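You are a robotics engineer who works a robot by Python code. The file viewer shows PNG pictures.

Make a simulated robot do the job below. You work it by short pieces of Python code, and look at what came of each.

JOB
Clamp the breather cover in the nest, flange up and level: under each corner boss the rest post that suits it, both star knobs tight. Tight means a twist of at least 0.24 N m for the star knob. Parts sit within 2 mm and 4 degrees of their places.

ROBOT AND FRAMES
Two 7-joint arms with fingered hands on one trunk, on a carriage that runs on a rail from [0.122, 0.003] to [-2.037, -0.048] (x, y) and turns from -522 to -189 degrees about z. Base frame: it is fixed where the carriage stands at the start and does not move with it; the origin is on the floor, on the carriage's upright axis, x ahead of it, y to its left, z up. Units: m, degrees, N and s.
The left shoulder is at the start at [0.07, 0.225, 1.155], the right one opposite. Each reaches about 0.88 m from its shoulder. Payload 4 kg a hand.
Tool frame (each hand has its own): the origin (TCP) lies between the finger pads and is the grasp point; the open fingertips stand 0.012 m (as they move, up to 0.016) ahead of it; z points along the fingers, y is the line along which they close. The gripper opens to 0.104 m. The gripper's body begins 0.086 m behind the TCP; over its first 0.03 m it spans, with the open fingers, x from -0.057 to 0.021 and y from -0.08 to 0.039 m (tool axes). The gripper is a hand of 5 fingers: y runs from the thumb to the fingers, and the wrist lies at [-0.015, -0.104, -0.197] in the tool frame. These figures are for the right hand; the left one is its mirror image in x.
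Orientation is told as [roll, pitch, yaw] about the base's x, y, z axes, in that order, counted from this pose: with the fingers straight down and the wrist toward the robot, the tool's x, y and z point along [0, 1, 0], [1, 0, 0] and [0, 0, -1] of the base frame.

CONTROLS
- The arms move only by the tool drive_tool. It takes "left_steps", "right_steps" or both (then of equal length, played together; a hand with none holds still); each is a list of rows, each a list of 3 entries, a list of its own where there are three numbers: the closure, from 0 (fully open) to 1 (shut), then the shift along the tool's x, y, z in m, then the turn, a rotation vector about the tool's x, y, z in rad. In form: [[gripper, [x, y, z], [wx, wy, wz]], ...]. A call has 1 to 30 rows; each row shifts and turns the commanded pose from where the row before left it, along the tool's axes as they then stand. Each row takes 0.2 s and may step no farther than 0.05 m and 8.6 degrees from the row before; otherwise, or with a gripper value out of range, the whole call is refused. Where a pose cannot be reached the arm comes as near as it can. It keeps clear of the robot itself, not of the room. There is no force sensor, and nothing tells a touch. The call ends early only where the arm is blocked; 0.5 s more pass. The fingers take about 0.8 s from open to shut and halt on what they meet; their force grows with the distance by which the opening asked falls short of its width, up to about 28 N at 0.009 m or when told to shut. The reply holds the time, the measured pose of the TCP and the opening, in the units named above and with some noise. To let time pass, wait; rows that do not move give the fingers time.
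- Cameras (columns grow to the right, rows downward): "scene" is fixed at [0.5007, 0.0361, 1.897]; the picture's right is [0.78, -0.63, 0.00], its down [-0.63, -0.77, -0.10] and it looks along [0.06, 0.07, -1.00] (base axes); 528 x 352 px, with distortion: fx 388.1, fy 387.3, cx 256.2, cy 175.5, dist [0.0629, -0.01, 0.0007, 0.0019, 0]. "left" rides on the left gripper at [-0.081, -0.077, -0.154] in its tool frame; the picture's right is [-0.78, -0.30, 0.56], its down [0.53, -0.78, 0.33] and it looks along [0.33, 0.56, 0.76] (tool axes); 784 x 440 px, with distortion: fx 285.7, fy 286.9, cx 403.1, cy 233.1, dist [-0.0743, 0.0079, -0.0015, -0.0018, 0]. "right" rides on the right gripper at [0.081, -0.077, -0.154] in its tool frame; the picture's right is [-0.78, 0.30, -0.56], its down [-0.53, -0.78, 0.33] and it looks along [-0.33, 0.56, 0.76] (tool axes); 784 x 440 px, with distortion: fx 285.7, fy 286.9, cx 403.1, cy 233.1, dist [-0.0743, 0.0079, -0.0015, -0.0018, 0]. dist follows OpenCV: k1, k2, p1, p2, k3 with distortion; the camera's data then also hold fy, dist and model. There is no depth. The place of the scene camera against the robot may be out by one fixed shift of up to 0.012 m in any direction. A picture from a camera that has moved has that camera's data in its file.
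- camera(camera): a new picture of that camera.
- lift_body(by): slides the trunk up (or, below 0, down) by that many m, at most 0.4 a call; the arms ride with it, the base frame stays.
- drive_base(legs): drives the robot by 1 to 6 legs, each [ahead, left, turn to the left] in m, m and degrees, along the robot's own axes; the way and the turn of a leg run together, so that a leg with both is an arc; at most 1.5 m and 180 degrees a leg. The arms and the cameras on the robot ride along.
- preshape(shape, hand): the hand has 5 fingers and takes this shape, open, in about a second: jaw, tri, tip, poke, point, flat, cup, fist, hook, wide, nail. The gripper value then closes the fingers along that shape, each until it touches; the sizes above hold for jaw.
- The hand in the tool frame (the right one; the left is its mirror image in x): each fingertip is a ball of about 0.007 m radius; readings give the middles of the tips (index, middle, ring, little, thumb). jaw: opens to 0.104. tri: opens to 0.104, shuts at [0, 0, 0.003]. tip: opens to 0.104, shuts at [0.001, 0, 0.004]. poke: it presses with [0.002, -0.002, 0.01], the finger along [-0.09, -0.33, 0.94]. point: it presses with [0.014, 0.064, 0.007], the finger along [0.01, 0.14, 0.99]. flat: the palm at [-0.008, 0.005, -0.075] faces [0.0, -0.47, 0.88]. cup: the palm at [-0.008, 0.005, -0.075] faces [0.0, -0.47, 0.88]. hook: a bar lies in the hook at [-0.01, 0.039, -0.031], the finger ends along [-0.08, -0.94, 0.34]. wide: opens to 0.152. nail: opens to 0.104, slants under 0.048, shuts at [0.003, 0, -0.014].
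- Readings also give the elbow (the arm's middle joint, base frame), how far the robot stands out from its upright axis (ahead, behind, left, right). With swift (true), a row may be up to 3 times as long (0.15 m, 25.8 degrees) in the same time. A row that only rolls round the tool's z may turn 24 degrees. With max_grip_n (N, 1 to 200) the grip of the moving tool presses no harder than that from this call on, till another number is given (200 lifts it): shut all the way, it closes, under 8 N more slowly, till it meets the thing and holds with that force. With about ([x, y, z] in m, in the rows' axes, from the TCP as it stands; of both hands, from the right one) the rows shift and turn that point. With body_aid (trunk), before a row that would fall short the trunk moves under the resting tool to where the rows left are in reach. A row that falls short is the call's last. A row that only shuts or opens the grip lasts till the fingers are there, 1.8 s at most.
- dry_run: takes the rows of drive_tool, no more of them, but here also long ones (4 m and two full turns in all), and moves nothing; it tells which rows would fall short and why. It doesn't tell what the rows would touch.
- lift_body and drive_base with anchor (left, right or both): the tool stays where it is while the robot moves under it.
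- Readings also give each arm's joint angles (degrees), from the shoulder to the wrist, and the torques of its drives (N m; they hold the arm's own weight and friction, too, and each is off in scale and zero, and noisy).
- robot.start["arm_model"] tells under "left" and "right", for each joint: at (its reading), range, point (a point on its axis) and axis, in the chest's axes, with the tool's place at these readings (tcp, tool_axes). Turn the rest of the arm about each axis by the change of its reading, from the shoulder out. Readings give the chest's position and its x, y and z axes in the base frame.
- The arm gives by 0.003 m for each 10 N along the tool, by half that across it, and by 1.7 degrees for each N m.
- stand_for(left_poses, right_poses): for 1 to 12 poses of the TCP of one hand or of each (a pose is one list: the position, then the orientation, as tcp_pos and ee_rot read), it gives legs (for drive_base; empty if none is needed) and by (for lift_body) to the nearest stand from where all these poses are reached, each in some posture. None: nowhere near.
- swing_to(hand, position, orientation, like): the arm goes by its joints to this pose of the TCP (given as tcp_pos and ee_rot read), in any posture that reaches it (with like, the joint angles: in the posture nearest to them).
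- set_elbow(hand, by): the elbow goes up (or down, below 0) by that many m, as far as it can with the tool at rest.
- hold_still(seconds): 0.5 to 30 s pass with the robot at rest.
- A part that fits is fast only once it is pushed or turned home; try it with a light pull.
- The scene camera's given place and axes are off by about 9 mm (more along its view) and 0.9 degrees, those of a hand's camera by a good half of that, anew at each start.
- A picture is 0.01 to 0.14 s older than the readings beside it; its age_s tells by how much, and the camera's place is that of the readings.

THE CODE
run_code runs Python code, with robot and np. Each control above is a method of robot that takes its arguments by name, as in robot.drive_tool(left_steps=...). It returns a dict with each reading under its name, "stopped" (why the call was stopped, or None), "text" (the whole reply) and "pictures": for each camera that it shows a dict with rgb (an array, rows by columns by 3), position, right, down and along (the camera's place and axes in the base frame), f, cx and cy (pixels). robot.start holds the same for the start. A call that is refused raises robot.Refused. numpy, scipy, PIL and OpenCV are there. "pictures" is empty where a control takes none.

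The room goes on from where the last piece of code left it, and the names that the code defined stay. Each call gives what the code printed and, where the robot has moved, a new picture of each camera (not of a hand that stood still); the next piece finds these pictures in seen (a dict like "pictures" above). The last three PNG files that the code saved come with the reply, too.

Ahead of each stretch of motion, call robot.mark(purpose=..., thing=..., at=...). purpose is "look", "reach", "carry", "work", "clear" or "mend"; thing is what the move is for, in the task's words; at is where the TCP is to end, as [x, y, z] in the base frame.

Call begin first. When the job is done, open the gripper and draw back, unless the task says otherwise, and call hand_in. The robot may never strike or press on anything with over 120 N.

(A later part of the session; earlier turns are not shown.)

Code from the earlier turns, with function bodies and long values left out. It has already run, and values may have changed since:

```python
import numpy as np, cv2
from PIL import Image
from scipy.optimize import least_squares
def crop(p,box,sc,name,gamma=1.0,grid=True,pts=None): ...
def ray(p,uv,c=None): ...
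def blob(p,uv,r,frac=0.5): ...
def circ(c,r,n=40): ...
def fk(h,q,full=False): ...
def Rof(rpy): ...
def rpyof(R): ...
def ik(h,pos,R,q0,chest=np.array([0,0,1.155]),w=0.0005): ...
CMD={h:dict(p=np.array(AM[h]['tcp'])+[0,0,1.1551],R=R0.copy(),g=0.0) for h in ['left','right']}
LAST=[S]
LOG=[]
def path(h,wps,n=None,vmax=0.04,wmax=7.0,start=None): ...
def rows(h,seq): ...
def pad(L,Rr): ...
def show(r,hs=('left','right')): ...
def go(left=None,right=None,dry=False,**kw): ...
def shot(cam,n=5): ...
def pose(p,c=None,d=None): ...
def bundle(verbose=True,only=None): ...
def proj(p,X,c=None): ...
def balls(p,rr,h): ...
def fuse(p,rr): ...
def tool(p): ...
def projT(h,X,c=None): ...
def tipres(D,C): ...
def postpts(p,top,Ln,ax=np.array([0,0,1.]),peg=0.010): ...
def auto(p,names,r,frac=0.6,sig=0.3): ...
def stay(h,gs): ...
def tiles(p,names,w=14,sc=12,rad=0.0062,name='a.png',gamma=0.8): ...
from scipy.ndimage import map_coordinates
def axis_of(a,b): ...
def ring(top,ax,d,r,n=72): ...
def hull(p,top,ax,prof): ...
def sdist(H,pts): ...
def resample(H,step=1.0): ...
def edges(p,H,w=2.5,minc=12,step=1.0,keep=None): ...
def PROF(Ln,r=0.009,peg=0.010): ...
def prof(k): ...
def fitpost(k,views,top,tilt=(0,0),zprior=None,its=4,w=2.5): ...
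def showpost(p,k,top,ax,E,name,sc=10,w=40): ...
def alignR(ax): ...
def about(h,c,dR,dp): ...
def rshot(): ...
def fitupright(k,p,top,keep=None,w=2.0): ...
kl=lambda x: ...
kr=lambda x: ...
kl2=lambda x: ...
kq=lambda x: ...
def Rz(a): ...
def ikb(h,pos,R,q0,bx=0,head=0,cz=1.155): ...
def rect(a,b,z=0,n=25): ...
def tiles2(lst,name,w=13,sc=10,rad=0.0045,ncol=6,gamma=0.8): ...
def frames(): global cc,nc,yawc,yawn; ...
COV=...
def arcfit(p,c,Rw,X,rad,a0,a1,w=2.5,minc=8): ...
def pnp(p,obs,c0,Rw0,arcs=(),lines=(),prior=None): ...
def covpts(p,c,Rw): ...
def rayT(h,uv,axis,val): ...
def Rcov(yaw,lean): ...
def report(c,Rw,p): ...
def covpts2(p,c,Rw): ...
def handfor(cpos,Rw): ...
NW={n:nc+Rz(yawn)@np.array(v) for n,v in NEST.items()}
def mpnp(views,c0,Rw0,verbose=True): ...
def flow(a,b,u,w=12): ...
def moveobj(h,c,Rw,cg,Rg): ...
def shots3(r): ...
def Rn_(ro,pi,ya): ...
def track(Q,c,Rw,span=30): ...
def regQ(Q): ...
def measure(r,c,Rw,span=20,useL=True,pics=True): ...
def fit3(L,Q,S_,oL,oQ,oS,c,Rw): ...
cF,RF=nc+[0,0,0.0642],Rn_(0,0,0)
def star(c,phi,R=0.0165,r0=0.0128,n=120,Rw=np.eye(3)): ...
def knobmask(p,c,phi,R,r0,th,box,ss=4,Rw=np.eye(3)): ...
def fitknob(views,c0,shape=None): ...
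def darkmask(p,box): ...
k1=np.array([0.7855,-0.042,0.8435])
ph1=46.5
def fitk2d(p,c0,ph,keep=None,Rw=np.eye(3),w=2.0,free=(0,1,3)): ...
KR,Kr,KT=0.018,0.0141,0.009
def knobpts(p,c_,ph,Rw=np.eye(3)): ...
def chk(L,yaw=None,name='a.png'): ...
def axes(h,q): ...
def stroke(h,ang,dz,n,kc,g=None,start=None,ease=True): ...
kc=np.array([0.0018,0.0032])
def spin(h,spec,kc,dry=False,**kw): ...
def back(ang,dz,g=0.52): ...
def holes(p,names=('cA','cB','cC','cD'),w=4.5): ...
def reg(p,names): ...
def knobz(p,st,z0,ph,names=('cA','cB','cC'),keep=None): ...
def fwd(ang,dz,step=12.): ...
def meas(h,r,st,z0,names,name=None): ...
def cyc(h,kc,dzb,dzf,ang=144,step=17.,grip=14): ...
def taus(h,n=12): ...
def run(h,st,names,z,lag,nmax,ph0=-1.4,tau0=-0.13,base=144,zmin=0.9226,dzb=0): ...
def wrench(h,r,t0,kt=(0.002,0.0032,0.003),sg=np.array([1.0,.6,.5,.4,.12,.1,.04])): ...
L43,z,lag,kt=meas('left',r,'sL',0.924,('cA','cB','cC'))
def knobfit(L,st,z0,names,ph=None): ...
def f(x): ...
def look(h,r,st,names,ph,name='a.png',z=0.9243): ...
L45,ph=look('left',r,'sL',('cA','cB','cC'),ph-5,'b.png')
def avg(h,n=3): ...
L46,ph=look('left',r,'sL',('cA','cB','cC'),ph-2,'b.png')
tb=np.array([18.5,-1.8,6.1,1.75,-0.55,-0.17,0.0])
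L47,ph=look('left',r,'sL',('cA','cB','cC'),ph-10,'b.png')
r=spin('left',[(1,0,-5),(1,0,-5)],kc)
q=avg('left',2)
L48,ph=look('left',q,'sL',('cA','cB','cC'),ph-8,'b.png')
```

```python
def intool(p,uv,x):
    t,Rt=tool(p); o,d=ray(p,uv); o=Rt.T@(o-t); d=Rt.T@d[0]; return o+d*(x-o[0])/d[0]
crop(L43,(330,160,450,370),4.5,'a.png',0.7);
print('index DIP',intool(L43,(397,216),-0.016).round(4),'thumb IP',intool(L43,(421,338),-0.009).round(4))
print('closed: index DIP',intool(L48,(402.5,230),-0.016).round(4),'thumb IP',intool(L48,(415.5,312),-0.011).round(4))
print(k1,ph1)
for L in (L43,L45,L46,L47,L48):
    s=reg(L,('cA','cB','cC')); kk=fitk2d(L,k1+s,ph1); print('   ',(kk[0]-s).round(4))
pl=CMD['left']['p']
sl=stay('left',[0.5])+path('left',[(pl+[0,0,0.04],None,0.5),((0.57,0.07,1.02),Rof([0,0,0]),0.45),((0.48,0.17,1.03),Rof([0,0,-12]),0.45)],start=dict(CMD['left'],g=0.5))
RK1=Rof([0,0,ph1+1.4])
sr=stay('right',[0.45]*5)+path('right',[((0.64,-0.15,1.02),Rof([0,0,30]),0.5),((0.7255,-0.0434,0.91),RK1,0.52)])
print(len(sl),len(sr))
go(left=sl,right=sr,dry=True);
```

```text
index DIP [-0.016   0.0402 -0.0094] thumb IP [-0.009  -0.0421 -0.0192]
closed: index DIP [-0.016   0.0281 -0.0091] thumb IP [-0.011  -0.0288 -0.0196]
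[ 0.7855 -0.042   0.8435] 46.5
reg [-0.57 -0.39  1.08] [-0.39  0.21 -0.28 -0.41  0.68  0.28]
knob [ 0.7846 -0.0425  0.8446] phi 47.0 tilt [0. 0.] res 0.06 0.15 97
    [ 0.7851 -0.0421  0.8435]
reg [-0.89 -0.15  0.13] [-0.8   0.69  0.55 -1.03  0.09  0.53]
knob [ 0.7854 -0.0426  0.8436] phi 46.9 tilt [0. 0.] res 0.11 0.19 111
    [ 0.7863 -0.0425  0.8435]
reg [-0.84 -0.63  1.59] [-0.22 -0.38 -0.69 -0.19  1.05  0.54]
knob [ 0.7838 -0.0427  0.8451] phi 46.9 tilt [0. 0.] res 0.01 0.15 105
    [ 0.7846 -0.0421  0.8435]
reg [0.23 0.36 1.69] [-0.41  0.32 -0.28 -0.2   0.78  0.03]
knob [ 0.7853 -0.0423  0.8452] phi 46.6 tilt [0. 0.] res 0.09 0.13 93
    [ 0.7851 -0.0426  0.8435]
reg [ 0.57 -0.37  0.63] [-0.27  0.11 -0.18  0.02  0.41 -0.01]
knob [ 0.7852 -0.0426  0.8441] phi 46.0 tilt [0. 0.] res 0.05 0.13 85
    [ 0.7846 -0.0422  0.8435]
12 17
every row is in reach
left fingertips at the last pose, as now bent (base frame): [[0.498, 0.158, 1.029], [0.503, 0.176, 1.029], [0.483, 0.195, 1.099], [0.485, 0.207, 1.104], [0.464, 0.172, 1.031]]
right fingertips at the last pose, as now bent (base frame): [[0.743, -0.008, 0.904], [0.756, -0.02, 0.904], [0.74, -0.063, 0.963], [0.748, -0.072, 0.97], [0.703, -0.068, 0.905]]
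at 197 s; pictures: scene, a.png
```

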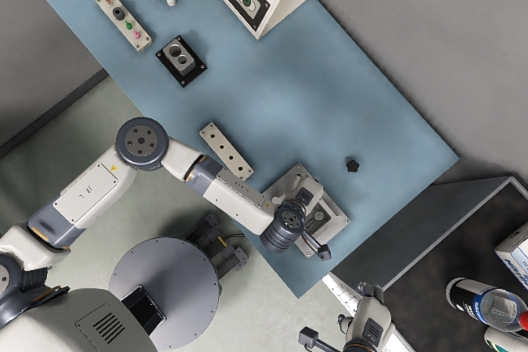

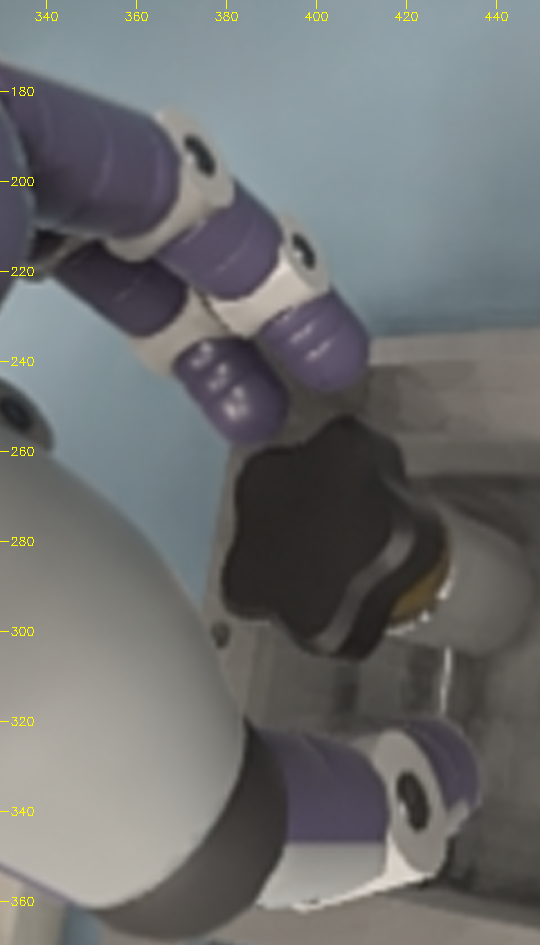

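```python
robot.mark(purpose='clear',thing='star knob',at=[0.48,0.17,1.03])
r=go(left=stay('left',[0.5]))
robot.mark(purpose='reach',thing='second star knob',at=[0.7855,-0.042,0.91])
r=go(left=sl[1:],right=sr[1:])
b0=np.array(r['robot x, y, heading']); pr0={h:np.array(r[h+'_tcp_pos']) for h in ('left','right')}
r=robot.drive_base(legs=[[0.06,0.0014,0]]); LOG.append(r); LAST[0]=r
b1=np.array(r['robot x, y, heading']); print(b0,b1,r['stopped'])
for h in ('left','right'): print(h,np.array(r[h+'_tcp_pos'])-pr0[h],r[h+'_ee_rot'])
for h in ('left','right'): CMD[h]['p']=CMD[h]['p']+np.r_[(b1-b0)[:2],0]
show(r)
R49=fuse(shot('right',6),r); L49=fuse(shot('left',6),r)
Image.fromarray(np.clip(R49['rgb'],0,255).astype(np.uint8)).save('a.png'); Image.fromarray(np.clip(L49['rgb'],0,255).astype(np.uint8)).save('b.png')
```

```text
left tcp [0.6147, -0.0215, 0.923] cmd [ 0.6136 -0.0203  0.9197] rot [0.1, 0.1, 12.5] cmd [ 0.   0.  12.5] gap 0.0528
   tips [[-0.0094, 0.0335, 0.0042], [0.0086, 0.0339, 0.0046], [0.0251, -0.0072, -0.057], [0.0369, -0.0081, -0.0633], [0.0001, -0.0352, 0.0027]]
   q [86.2, 11.3, -92.1, 85.9, 49.5, -85.8, 89.5] tau [18.24, 0.11, 7.03, 1.09, -0.68, -0.01, -0.04]
stopped None clock 198.1 chest [0.0003, 0.0009, 1.1623]
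left tcp [0.4827, 0.1696, 1.034] cmd [0.48 0.17 1.03] rot [0.1, -0.1, -12.0] cmd [  0.   0. -12.] gap 0.0558
   tips [[-0.0086, 0.0356, 0.004], [0.0092, 0.0344, 0.0044], [0.0247, -0.0067, -0.0546], [0.0375, -0.0079, -0.0617], [0.0003, -0.0367, 0.0034]]
   q [93.9, 57.0, -78.8, 128.8, 68.6, -81.3, 60.6] tau [11.38, -0.5, 6.63, -0.45, -0.64, 0.43, 0.03]
right tcp [0.7241, -0.0383, 0.9079] cmd [ 0.7255 -0.0434  0.91  ] rot [0.5, -0.1, 47.9] cmd [ 0.   0.  47.9] gap 0.0508
   tips [[0.0095, 0.0321, 0.0042], [-0.0089, 0.0329, 0.004], [-0.0253, -0.0069, -0.0545], [-0.0358, -0.0095, -0.0625], [0.0002, -0.033, 0.0035]]
   q [71.3, 13.4, -57.7, 54.4, 68.9, -64.6, -16.2] tau [15.68, -1.58, 4.52, 4.41, 0.14, 0.29, -0.19]
stopped None clock 201.8 chest [0.001, 0.0003, 1.1557]
[ 0.0017 -0.0001  0.3   ] [0.0593 0.0003 0.3   ] None
left [ 0.0606  0.0013 -0.0003] [0.1, 0.1, -11.9]
right [ 0.0622 -0.0011 -0.0006] [0.5, 0.0, 47.8]
left tcp [0.5433, 0.1709, 1.0337] cmd [0.5376 0.1704 1.03  ] rot [0.1, 0.1, -11.9] cmd [  0.   0. -12.] gap 0.0562
   tips [[-0.0086, 0.0356, 0.004], [0.0092, 0.0344, 0.0044], [0.0247, -0.0067, -0.0546], [0.0375, -0.0079, -0.0617], [0.0003, -0.0367, 0.0034]]
   q [93.9, 57.0, -78.9, 128.8, 68.6, -81.3, 60.6] tau [12.18, -0.97, 6.96, -0.65, -0.42, 0.47, -0.02]
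right tcp [0.7863, -0.0394, 0.9073] cmd [ 0.7831 -0.043   0.91  ] rot [0.5, 0.0, 47.8] cmd [ 0.   0.  47.9] gap 0.0508
   tips [[0.0095, 0.0321, 0.0042], [-0.0089, 0.0329, 0.004], [-0.0253, -0.0069, -0.0545], [-0.0358, -0.0095, -0.0625], [0.0002, -0.033, 0.0035]]
   q [71.3, 13.5, -57.7, 54.4, 68.9, -64.5, -16.2] tau [16.47, -2.19, 4.88, 3.84, 0.25, 0.19, -0.2]
stopped None clock 203.2 chest [0.0627, 0.0019, 1.1559]
at 203 s; pictures: scene, right, left, a.png, b.png
```

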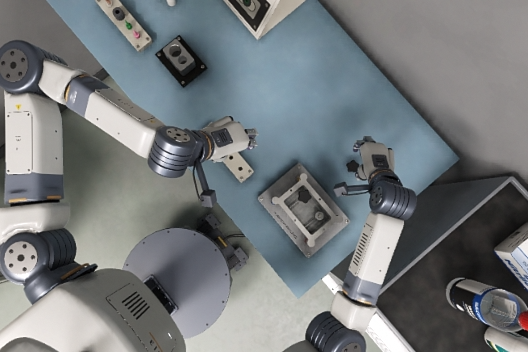

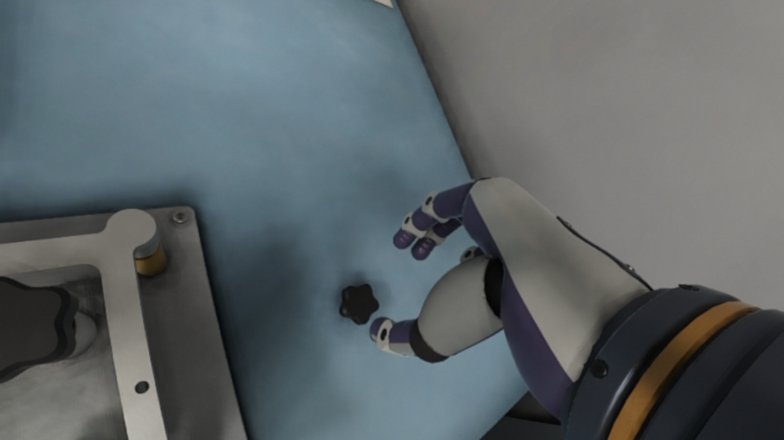

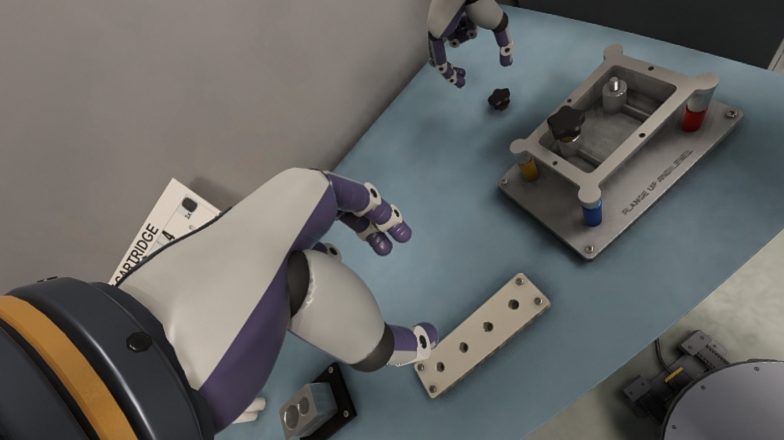

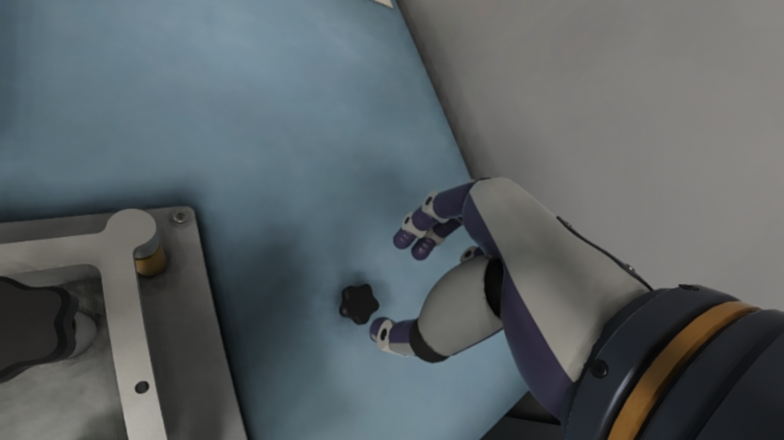

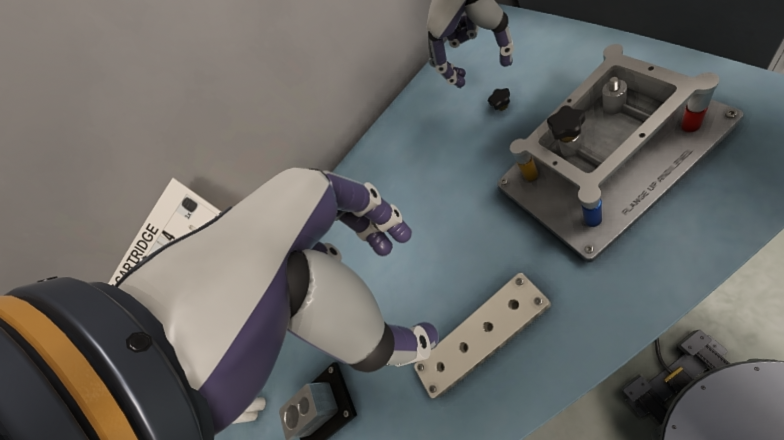

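```python
L49=fuse(shot('left',12),r)
tR,RtR=tool(R49); print(tR,rpyof(RtR))
kk=fitk2d(R49,k1,ph1); k1r,ph1r=kk[0],kk[1]
crop(L49,(535,90,605,170),12,'a.png',0.55);
crop(L49,(475,78,525,122),14,'b.png',0.5);
crop(R49,(0,190,420,440),2.4,'c.png',0.7,pts=np.vstack([knobpts(R49,k1r,ph1r),covpts(R49,cF,RF),knobpts(R49,np.r_[NW['sL'][:2],0.9243],28.3),proj(R49,NW['wFL'])]));
```

```text
[ 0.78700348 -0.03936481  0.90657228] [ 0.44179978 -0.12078636 47.82269605]
knob [ 0.7858 -0.0433  0.8435] phi 46.5 tilt [0. 0.] res -0.04 0.09 129
at 203 s; pictures: a.png, b.png, c.png
```

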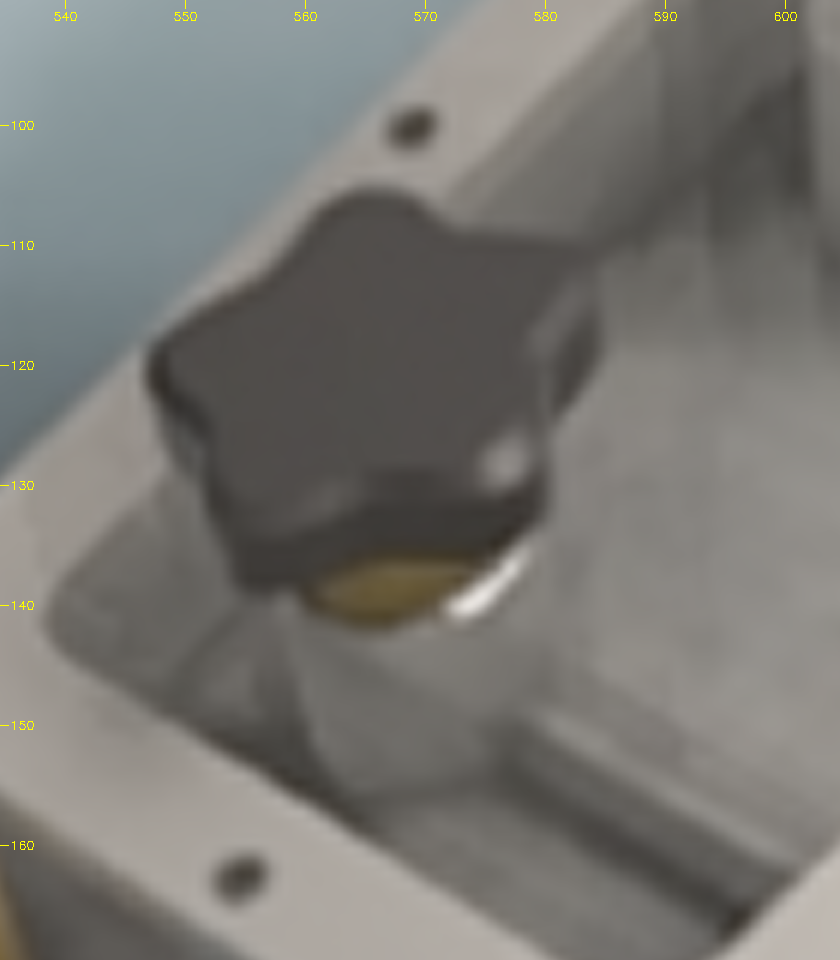

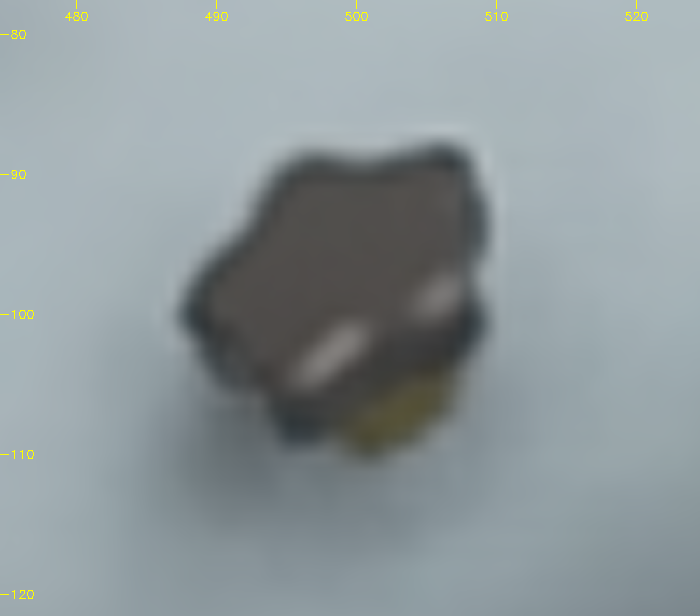

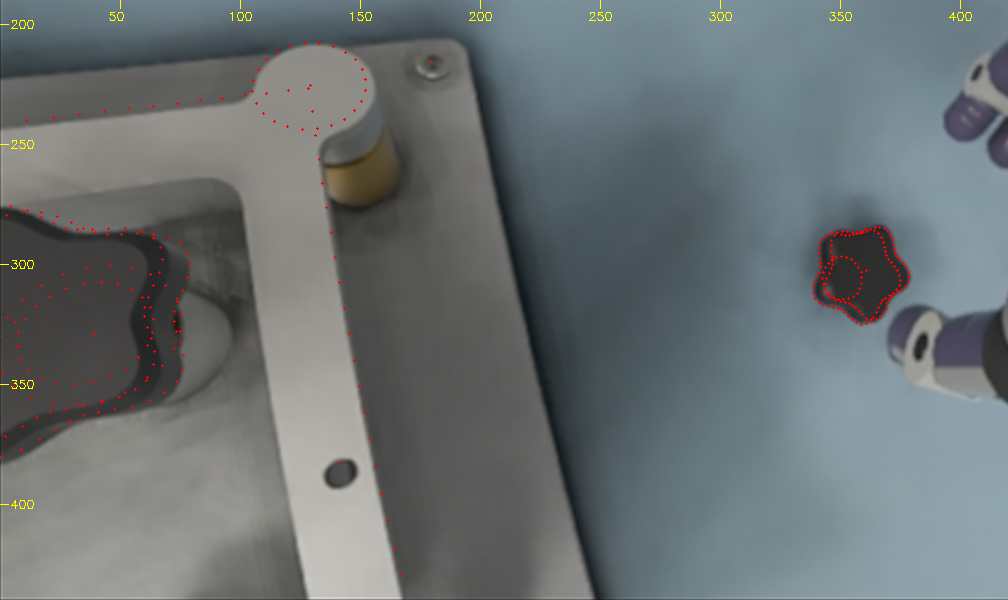

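```python
s=reg(L49,('cA','cB','cC','cD'))
kk=fitk2d(L49,np.r_[NW['sL'][:2],0.9243]+s,28.3,free=(2,3)); cK=kk[0]; print('top',cK-s)
b=cF+RF@np.array(COV['boreD'])+s
i1=crop(L49,(545,115,590,160),11,None,0.5,pts=np.vstack([proj(L49,circ(b,.011,40))]))
i2=crop(L49,(545,115,590,160),11,None,0.5,pts=np.vstack([proj(L49,circ(cK-[0,0,.021],.010,40))]))
kk=fitk2d(L49,k1+s,46.5); c1=kk[0]
i3=crop(L49,(485,85,515,115),16.5,None,0.5,pts=np.vstack([proj(L49,circ(c1-[0,0,.021],.010,24))]))
bB=cF+RF@np.array(COV['boreB'])+s
i4=crop(L49,(595,72,640,117),11,None,0.6,pts=np.vstack([proj(L49,circ(bB,.011,40)),proj(L49,circ(NW['sR']+s,.003,10))]))
Image.fromarray(np.vstack([np.hstack([i1,i2]),np.hstack([i3,i4])])).save('a.png')
# resync the commanded poses to the readings
CMD['right']['p']=tR.copy(); CMD['right']['R']=RtR.copy()
tL,RtL=tool(L49); CMD['left']['p']=tL.copy(); CMD['left']['R']=RtL.copy()
RK1=Rof([0,0,46.5]); g1=np.r_[k1r[:2]+[0,0.0004],0.8435-0.002]-RK1@np.array([0,0.001,0])
print(g1)
sq=path('right',[(g1+[0,0,0.02],RK1,0.52),(g1,RK1,0.52)],n=6)
go(right=sq,dry=True);
```

```text
reg [ 1.15 -0.86  1.45] [-0.2   0.42 -0.51 -0.12  0.31 -0.18  0.49  0.3 ]
knob [ 0.6187 -0.0186  0.9256] phi 27.8 tilt [0. 0.] res 0.05 0.19 107
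top [ 0.61751634 -0.01778625  0.9240998 ]
knob [ 0.7866 -0.0429  0.845 ] phi 46.6 tilt [0. 0.] res -0.06 0.14 60
[ 0.78512458 -0.04363261  0.8415    ]
every row is in reach
right fingertips at the last pose, as now bent (base frame): [[0.798, -0.014, 0.839], [0.812, -0.025, 0.839], [0.796, -0.065, 0.898], [0.803, -0.074, 0.905], [0.76, -0.067, 0.84]]
at 203 s; pictures: scene, a.png
```

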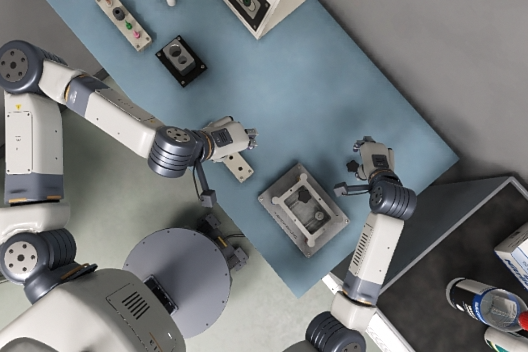

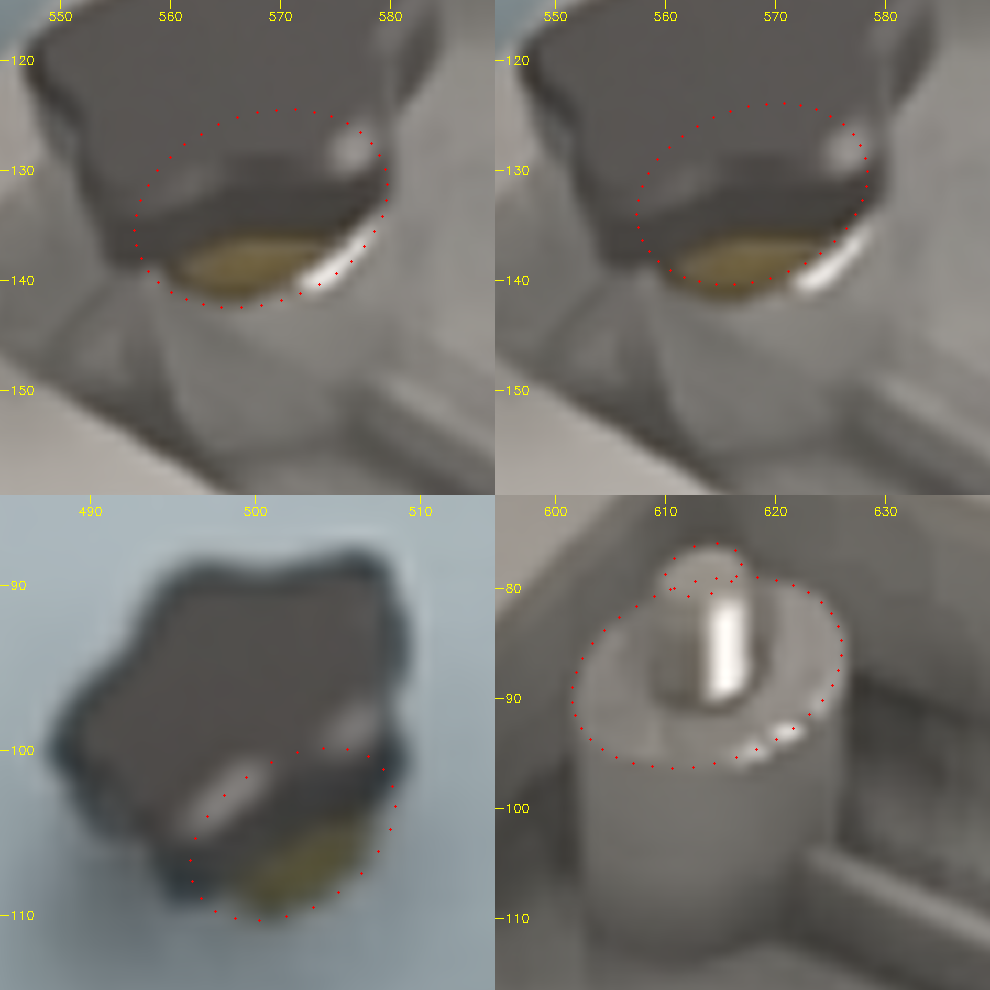

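```python
robot.mark(purpose='reach',thing='second star knob',at=g1.round(4).tolist())
r=go(right=sq)
R50=fuse(shot('right',6),r); t,Rt=tool(R50)
kk=fitk2d(R50,k1r,46.5); print('knob in tool',(Rt.T@(kk[0]-t)*1000).round(1),rpyof(Rt))
crop(R50,(320,200,470,370),6,'a.png',0.7,pts=knobpts(R50,kk[0],kk[1]));
L50=shot('left',6)
for k in ('position','right','down','along'): L50[k]=L49[k]
crop(L50,(450,40,550,130),9,'b.png',0.7,pts=proj(L50,np.array(r['right_fingertips'])@Rt.T+t+s));
```

```text
right tcp [0.7831, -0.0427, 0.8432] cmd [ 0.7851 -0.0436  0.8415] rot [-0.1, -0.1, 46.5] cmd [-0.   0.  46.5] gap 0.0508
   tips [[0.0095, 0.0321, 0.0042], [-0.0089, 0.0329, 0.004], [-0.0253, -0.0069, -0.0545], [-0.0358, -0.0095, -0.0625], [0.0002, -0.033, 0.0035]]
   q [65.6, 13.2, -58.3, 52.9, 66.0, -58.4, -17.2] tau [16.01, -2.24, 4.59, 4.16, 0.24, 0.37, -0.2]
stopped None clock 204.8 chest [0.0604, 0.0002, 1.1555]
knob [ 0.7854 -0.0424  0.8435] phi 46.5 tilt [0. 0.] res 0.14 0.19 155
knob in tool [-1.5  1.4 -0.5] [-0.06385743 -0.34186126 46.50371389]
at 205 s; pictures: scene, right, a.png, b.png
```

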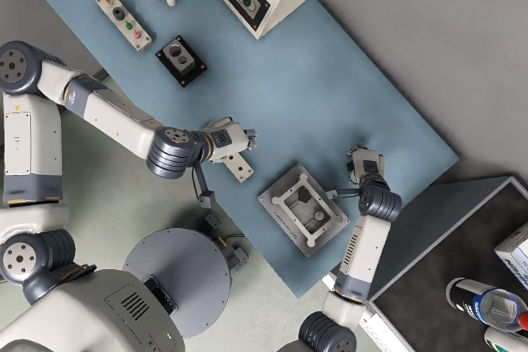

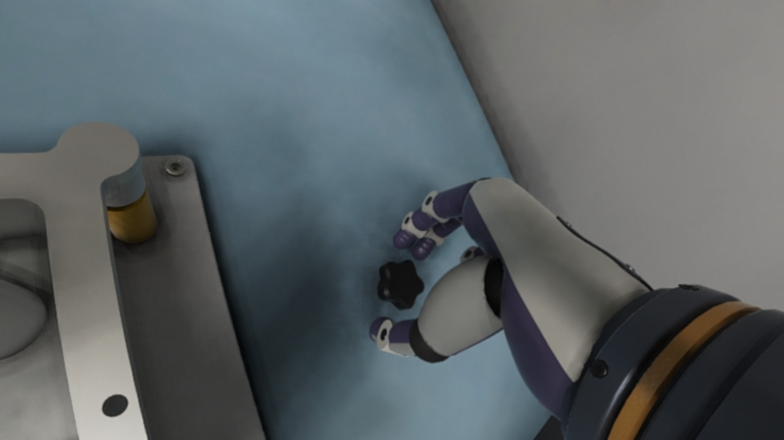

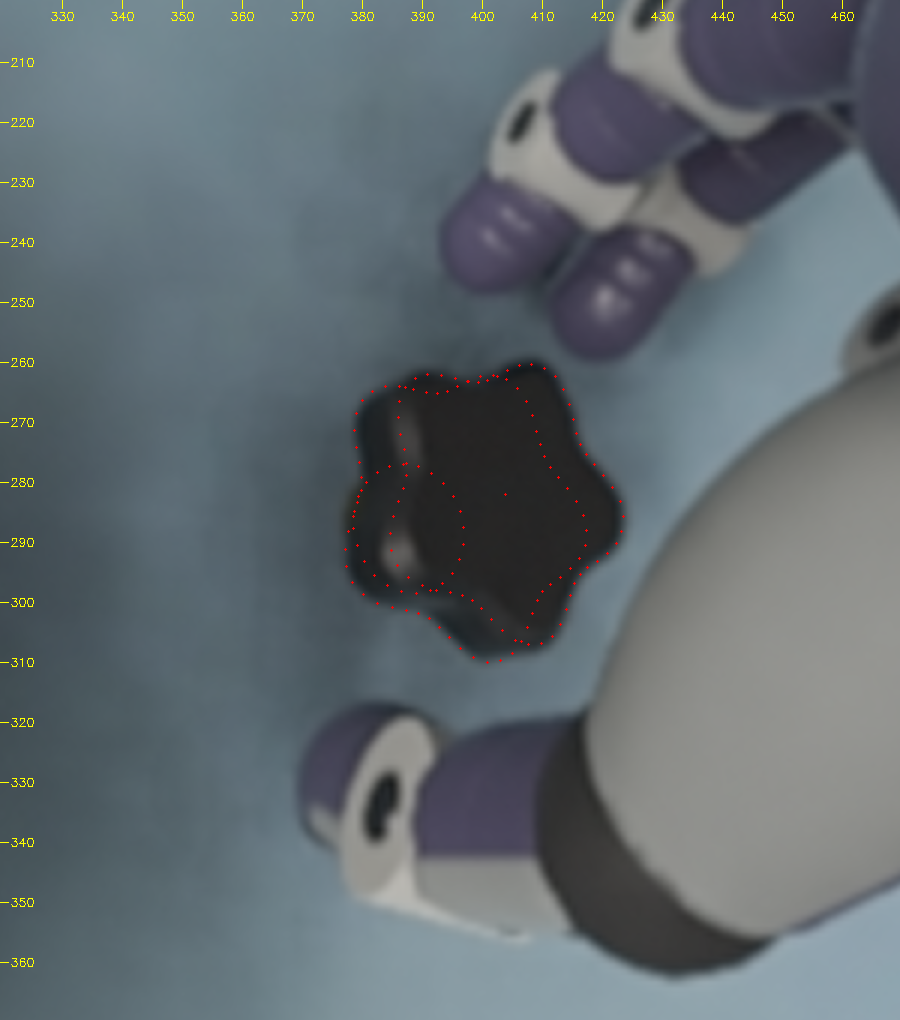

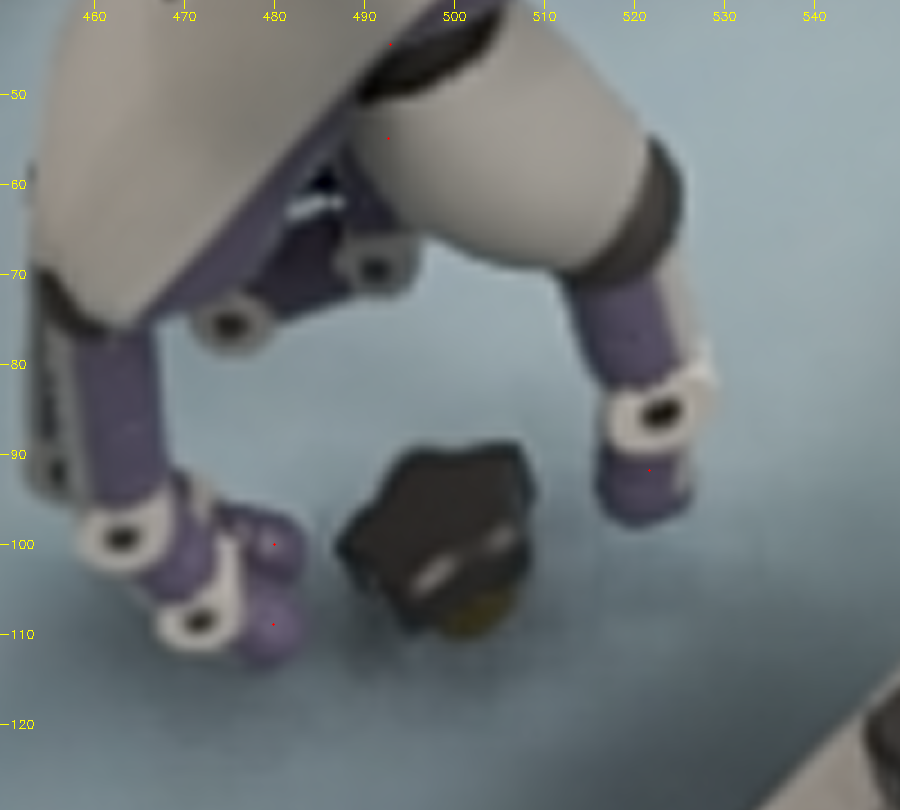

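```python
p0=CMD['right']['p'].copy()
r=go(right=stay('right',[1.0]),max_grip_n=12)
R51=fuse(shot('right',6),r); t,Rt=tool(R51)
kk=fitk2d(R51,np.r_[kk[0][:2],0.8435],46.5); kTr=Rt.T@(kk[0]-t); phTr=kk[1]-rpyof(Rt)[2]; print('knob in tool',(kTr*1000).round(1),phTr)
if 0.02<r['right_finger_gap']<0.033:
    robot.mark(purpose='carry',thing='second star knob',at=[0.619,-0.083,0.942])
    r=go(right=path('right',[(p0+[0,0,0.04],None,None),((0.725,-0.058,0.975),Rof([0,0,62]),None)]))
    R52=fuse(shot('right',6),r); t,Rt=tool(R52)
    L52=shot('left',12)
    for k in ('position','right','down','along'): L52[k]=L49[k]
    ck=t+Rt@kTr; u=proj(L52,ck+s)[0].astype(int); print(u)
    crop(L52,(u[0]-35,max(u[1]-35,0),u[0]+35,u[1]+35),13,'b.png',0.6);
    kk=fitk2d(R52,ck,rpyof(Rt)[2]+phTr); print('knob in tool',(Rt.T@(kk[0]-t)*1000).round(1))
    crop(R52,(320,200,470,370),5,'a.png',0.7,pts=knobpts(R52,kk[0],kk[1]));
```

```text
right tcp [0.7832, -0.0426, 0.8433] cmd [ 0.7851 -0.0436  0.8415] rot [-0.1, -0.1, 46.5] cmd [-0.   0.  46.5] gap 0.023
   tips [[0.0084, 0.0181, 0.0035], [-0.0069, 0.0193, 0.0034], [-0.0257, -0.0071, -0.0602], [-0.0356, -0.0078, -0.0658], [-0.0006, -0.0202, 0.0032]]
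   q [65.6, 13.2, -58.3, 52.9, 66.0, -58.4, -17.2] tau [15.9, -1.52, 4.62, 4.64, 0.13, 0.28, -0.15]
stopped None clock 206.5 chest [0.0605, 0.0003, 1.1555]
knob [ 0.7854 -0.0418  0.8435] phi 45.2 tilt [0. 0.] res -0.02 0.24 140
knob in tool [-1.   1.6 -0.4] -1.2777566586564504
right tcp [0.7201, -0.059, 0.9755] cmd [ 0.725 -0.058  0.975] rot [0.1, -0.1, 62.1] cmd [-0.  0. 62.] gap 0.0229
   tips [[0.0084, 0.0181, 0.0035], [-0.0069, 0.0193, 0.0034], [-0.0249, -0.0043, -0.0665], [-0.0376, -0.0059, -0.0704], [0.0008, -0.0201, 0.003]]
   q [71.8, 22.4, -53.8, 72.0, 77.3, -76.3, -21.8] tau [15.19, -1.42, 5.81, 3.37, 0.29, 0.26, -0.16]
stopped None clock 208.2 chest [0.0607, 0.0001, 1.1572]
[509  20]
knob [ 0.7216 -0.059   0.9756] phi 60.7 tilt [0. 0.] res -0.05 0.18 139
knob in tool [-1.   1.2 -0.4]
at 208 s; pictures: scene, right, b.png, a.png
```

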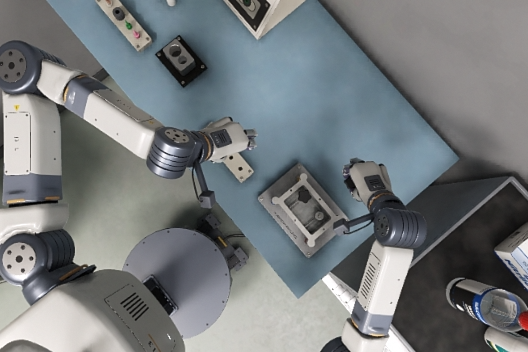

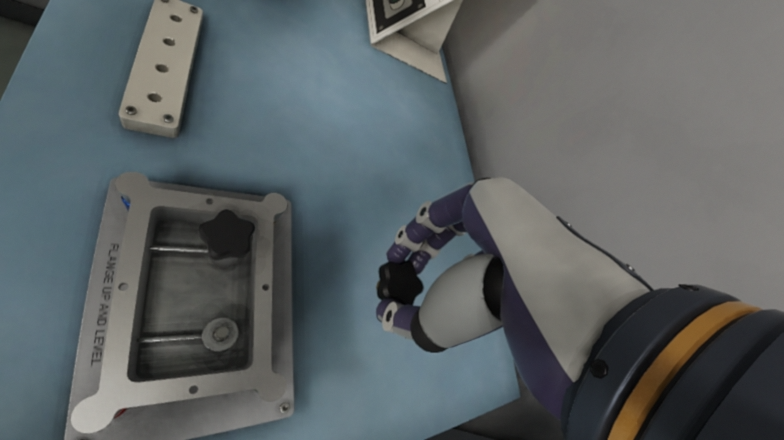

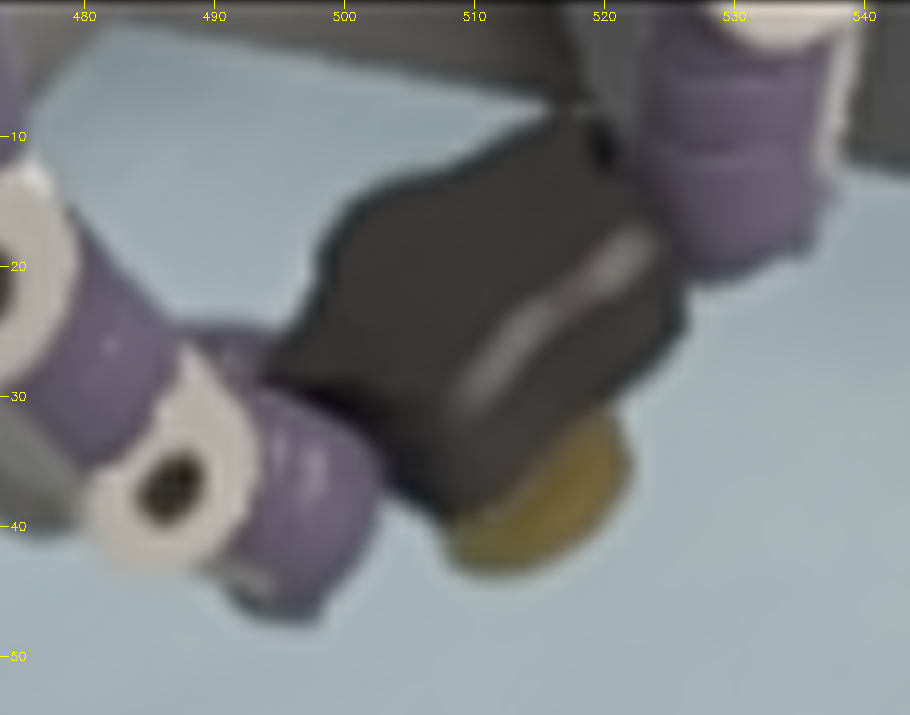

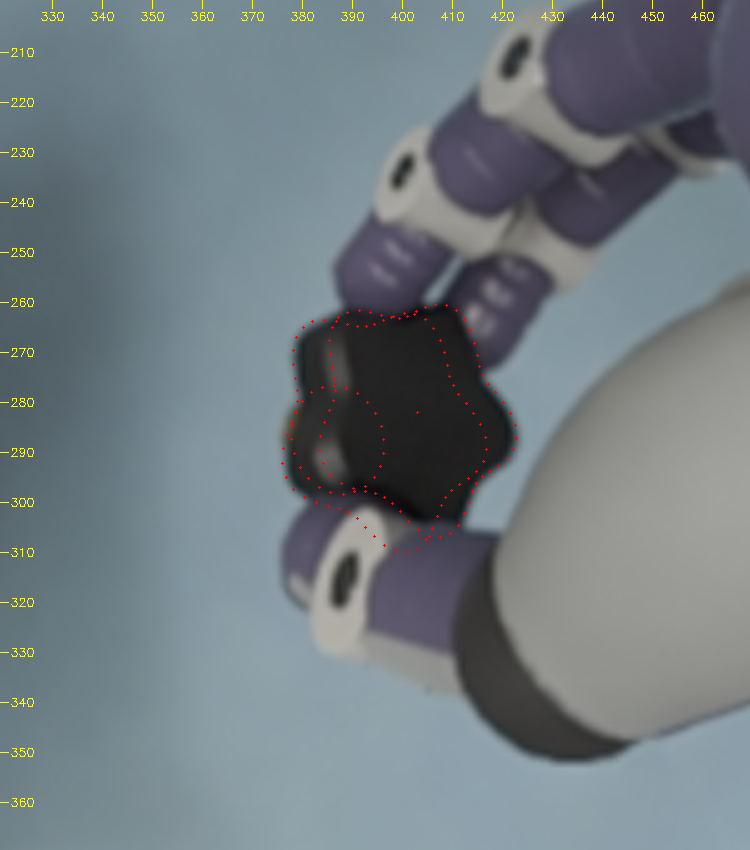

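```python
ckR=kk[0]; phR=kk[1]
keepf=lambda E: None
c_=ckR+s
ims=[]
for d_,r_ in ((0.021,0.0095),(0.022,0.009),(0.023,0.009),(0.024,0.008)):
    ims.append(crop(L52,(488,0,538,50),9.5,None,0.6,pts=np.vstack([proj(L52,star(c_,phR,KR-.0009,Kr-.0009,60)),proj(L52,star(c_-[0,0,.0085],phR,KR,Kr,60)),proj(L52,circ(c_-[0,0,d_],r_,30))])))
Image.fromarray(np.vstack([np.hstack(ims[:2]),np.hstack(ims[2:])])).save('a.png')
```

```text
at 208 s; pictures: a.png
```

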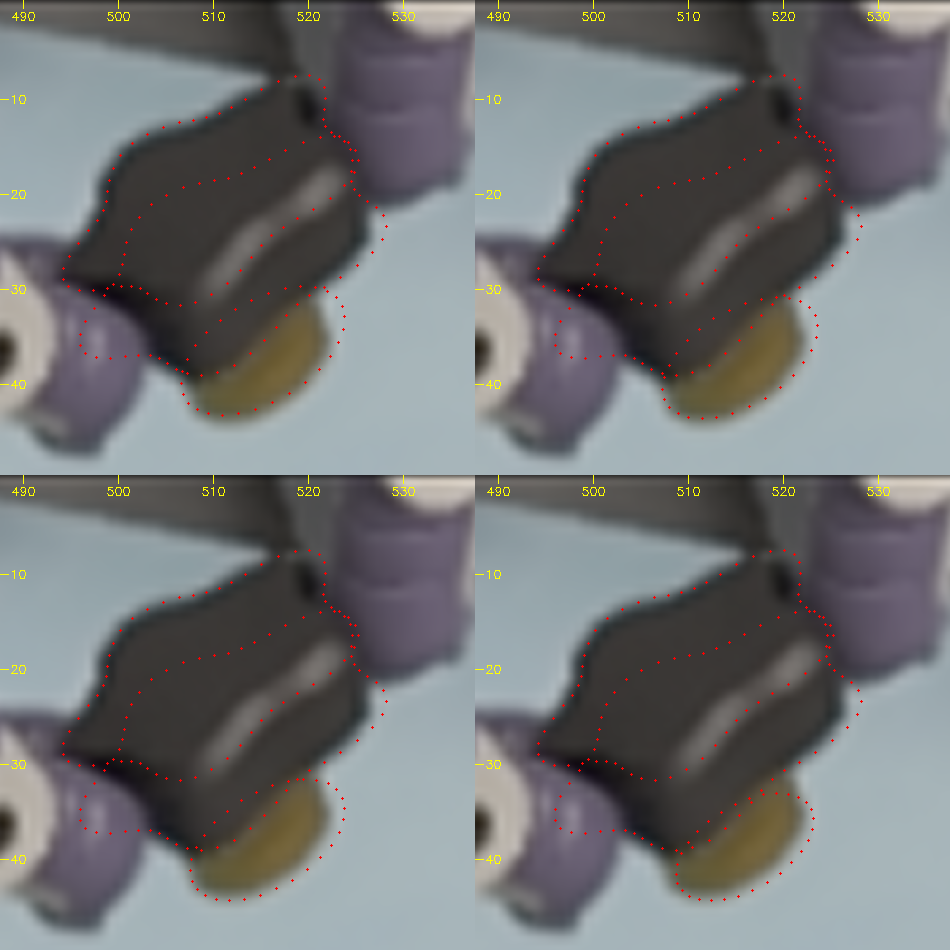

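```python
from scipy.spatial import ConvexHull
def hubfit(p,c_,ph,keephead,keephub):
    t0,_=ray(p,[[400,200]]); v=(c_-t0)/np.linalg.norm(c_-t0); e1=np.cross(v,[0,0,1]); e1/=np.linalg.norm(e1); e2=np.cross(v,e1)
    u=proj(p,c_)[0].astype(int); box=np.array([u[0]-40,u[1]-40]); ss=8
    def mask(x):
        cc=c_+x[0]*e1+x[1]*e2; m=np.zeros((80*ss,80*ss),np.uint8)
        F=lambda X: np.round(((proj(p,X)-box+0.5)*ss-0.5)*16).astype(np.int32)
        for d,e in ((0,.0009),(.0008,.0002),(.002,0),(.0035,0),(.005,0),(.0065,0),(x[4]-.001,0),(x[4],.0006)):
            cv2.fillPoly(m,[F(star(cc-[0,0,d],ph,KR-e+x[5],Kr-e+x[5]))],255,cv2.LINE_8,4)
        q=F(np.vstack([circ(cc-[0,0,x[2]],x[3],48),circ(cc-[0,0,.008],x[3],48)]))
        cv2.fillConvexPoly(m,cv2.convexHull(q),255,cv2.LINE_8,4)
        return m
    def sd(x):
        m=mask(x); return cv2.GaussianBlur((cv2.distanceTransform(255-m,cv2.DIST_L2,5)-cv2.distanceTransform(m,cv2.DIST_L2,5))/ss,(0,0),3)
    x=np.array([0,0,.022,.0085,.009,0])
    from scipy.ndimage import gaussian_filter1d
    for it in range(2):
        H=max(cv2.findContours(mask(x),cv2.RETR_EXTERNAL,cv2.CHAIN_APPROX_NONE)[0],key=len)[::-1,0].astype(float)
        H=(gaussian_filter1d(H,6,axis=0,mode='wrap')[::4]+0.5)/ss-0.5+box
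        E=edges(p,H,2.0,20,0.5,keep=keephead); q=(E-box+0.5)*ss-0.5
        f=lambda x: map_coordinates(sd(x),[q[:,1],q[:,0]],order=1)
        jac=lambda v: np.array([(f(v+np.eye(6)[i]*3e-4)-f(v-np.eye(6)[i]*3e-4))/6e-4 for i in range(6)]).T
        o=least_squares(f,x,jac=jac,x_scale=3e-4,loss='soft_l1',f_scale=.3,max_nfev=10); x=o.x
    print((x*1000).round(2),np.median(np.abs(o.fun)),len(E),(np.sqrt(np.diag(np.linalg.inv(o.jac.T@o.jac)))*300).round(2)); return E
kp=lambda x: (x[0]<514 and x[1]<25) or (x[0]>505 and x[1]>23.5)
E=hubfit(L52,c_,phR,kp,None)
crop(L52,(488,0,538,50),18,'a.png',0.6,pts=E);
```

```text
[-0.99 -0.67 23.71  8.2  10.11 -0.57] 0.115579896 131 [0.05 0.11 0.17 0.07 0.26 0.16]
at 208 s; pictures: a.png
```

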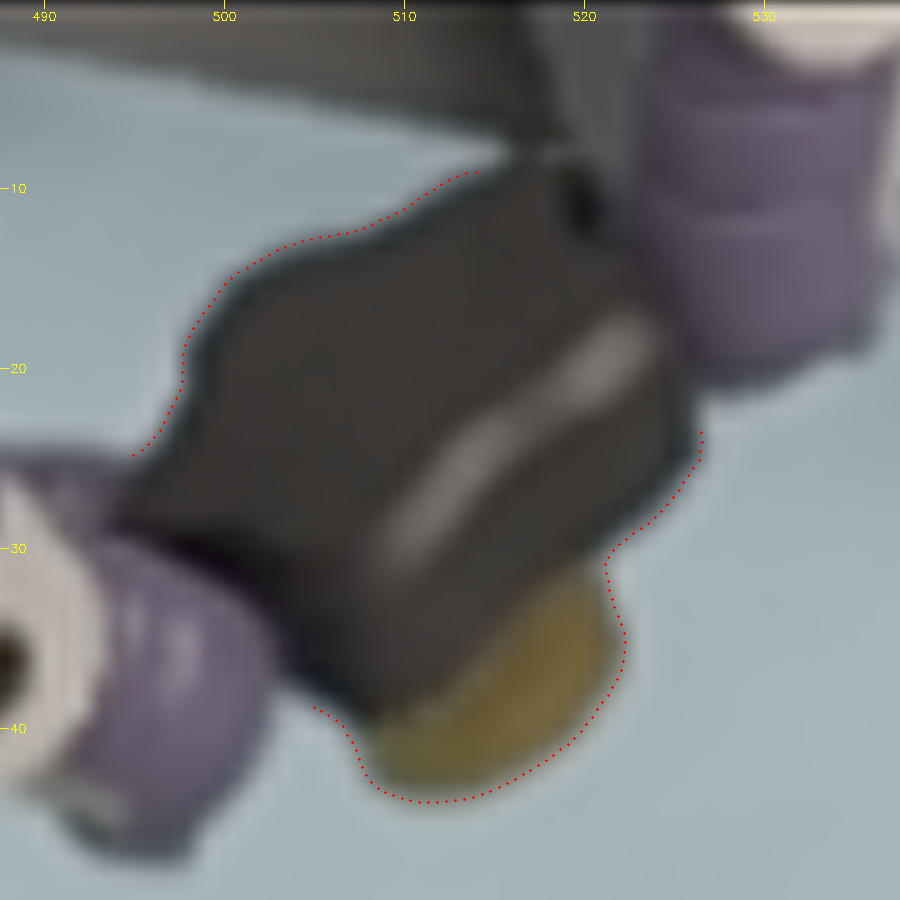

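```python
print(t,CMD['right']['p'])
CMD['right']['p']=t.copy()
kTr=np.array([-0.001,0.0014,-0.0004])
RS2=Rof([0,0,112]); hv=np.r_[NW['sR'][:2],0.9440]-RS2@kTr
sq=path('right',[((0.65,-0.078,0.965),Rof([0,0,98]),None),(hv,RS2,None)])
print(len(sq),hv)
e=dict(p=hv-[0,0,0.02],R=RS2,g=1.0)
go(right=sq+[(e['p'],e['R'],1.0)]+stroke('right',-150,0,12,kTr,start=e,ease=False),dry=True)
for yw in (112,76,40,4,-32):
    q=ikb('right',np.r_[NW['sR'][:2],0.922],Rof([0,0,yw]),np.array(r['right_joint angles'],float),0.06)
    print(yw,q)
```

```text
[ 0.7201733  -0.05951888  0.97516678] [ 0.725 -0.058  0.975]
11 [ 0.61866969 -0.08364005  0.9436    ]
every row is in reach
right fingertips at the last pose, as now bent (base frame): [[0.641, -0.083, 0.921], [0.632, -0.097, 0.921], [0.602, -0.096, 0.991], [0.593, -0.104, 0.995], [0.606, -0.065, 0.922]]
112 (array([ 64.61257832,  24.64394254, -52.04170043,  75.74802259,  95.12959914, -94.7241197 , -66.3738212 ]), np.float64(5.821168497013735e-07), np.float64(0.0015504695695900193))
76 (array([ 60.63446317,  33.98166083, -53.34163565,  93.60114329,  82.9623269 , -76.06456718, -27.54534224]), np.float64(5.492926225556324e-07), np.float64(0.0006783237237147339))
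40 (array([ 55.88003066,  34.74078999, -51.79742448, 107.00554693,  55.67319878, -77.23442186,  17.13905381]), np.float64(1.1987537754561243e-06), np.float64(0.0023934088923064506))
4 (array([ 52.05889714,  25.74136288, -50.01552646, 111.33127533,  29.88114537, -98.0301971 ,  51.4257601 ]), np.float64(1.5314909868548428e-06), np.float64(0.0032958324508080747))
-32 (array([  65.49809779,   21.59652485,  -67.09563433,  104.68989283,   31.32525924, -114.49988118,   92.790626  ]), np.float64(2.7287767547179407e-06), np.float64(0.0048557664295838365))
at 208 s; pictures: scene
```

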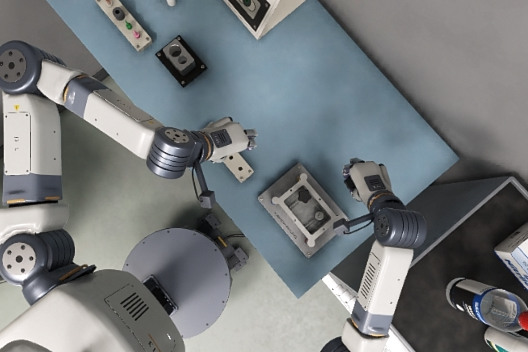

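```python
RS2=Rof([0,0,126]); hv=np.r_[NW['sR'][:2],0.9440]-RS2@kTr
sq=path('right',[((0.65,-0.078,0.965),Rof([0,0,106]),None),(hv,RS2,None)])
rr=go(right=sq,dry=True)
if 'every row is in reach' in rr['text']:
    robot.mark(purpose='carry',thing='second star knob',at=hv.round(4).tolist())
    r=go(right=sq)
    R53=fuse(shot('right',8),r); t,Rt=tool(R53); ck=t+Rt@kTr; yw=rpyof(Rt)[2]
    kk=fitk2d(R53,ck,yw+phTr); print('knob in tool',(Rt.T@(kk[0]-t)*1000).round(1),rpyof(Rt))
    crop(R53,(250,170,470,390),4.5,'a.png',0.7,pts=np.vstack([knobpts(R53,kk[0],kk[1]),covpts(R53,cF,RF),proj(R53,circ(NW['sR'],.003,12))]));
    L53=shot('left',10)
    for k in ('position','right','down','along'): L53[k]=L49[k]
    crop(L53,(560,10,680,130),8,'b.png',0.7,pts=np.vstack([knobpts(L53,kk[0]+s,kk[1]),proj(L53,circ(kk[0]+s-[0,0,.0235],.008,24)),proj(L53,circ(NW['sR']+s,.003,12))]));
```

```text
every row is in reach
right fingertips at the last pose, as now bent (base frame): [[0.604, -0.072, 0.941], [0.617, -0.061, 0.941], [0.644, -0.07, 1.011], [0.655, -0.065, 1.015], [0.633, -0.098, 0.942]]
right tcp [0.6246, -0.0828, 0.9455] cmd [ 0.6191 -0.0837  0.9436] rot [-0.1, 0.2, 126.0] cmd [  0.   0. 126.] gap 0.0229
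   tips [[0.0084, 0.0181, 0.0035], [-0.0069, 0.0193, 0.0034], [-0.0249, -0.0043, -0.0665], [-0.0376, -0.0059, -0.0704], [0.0008, -0.0201, 0.003]]
   q [70.0, 20.8, -54.1, 68.1, 98.8, -103.3, -78.8] tau [14.99, -1.95, 4.63, 2.75, 0.68, -0.17, -0.23]
stopped None clock 211.2 chest [0.0607, 0.0007, 1.1556]
knob [ 0.6239 -0.0813  0.9456] phi 125.0 tilt [0. 0.] res 0.0 0.25 123
knob in tool [-1.   1.2 -0.4] [ -0.0864896    0.01994897 125.99881421]
at 211 s; pictures: scene, right, a.png, b.png
```

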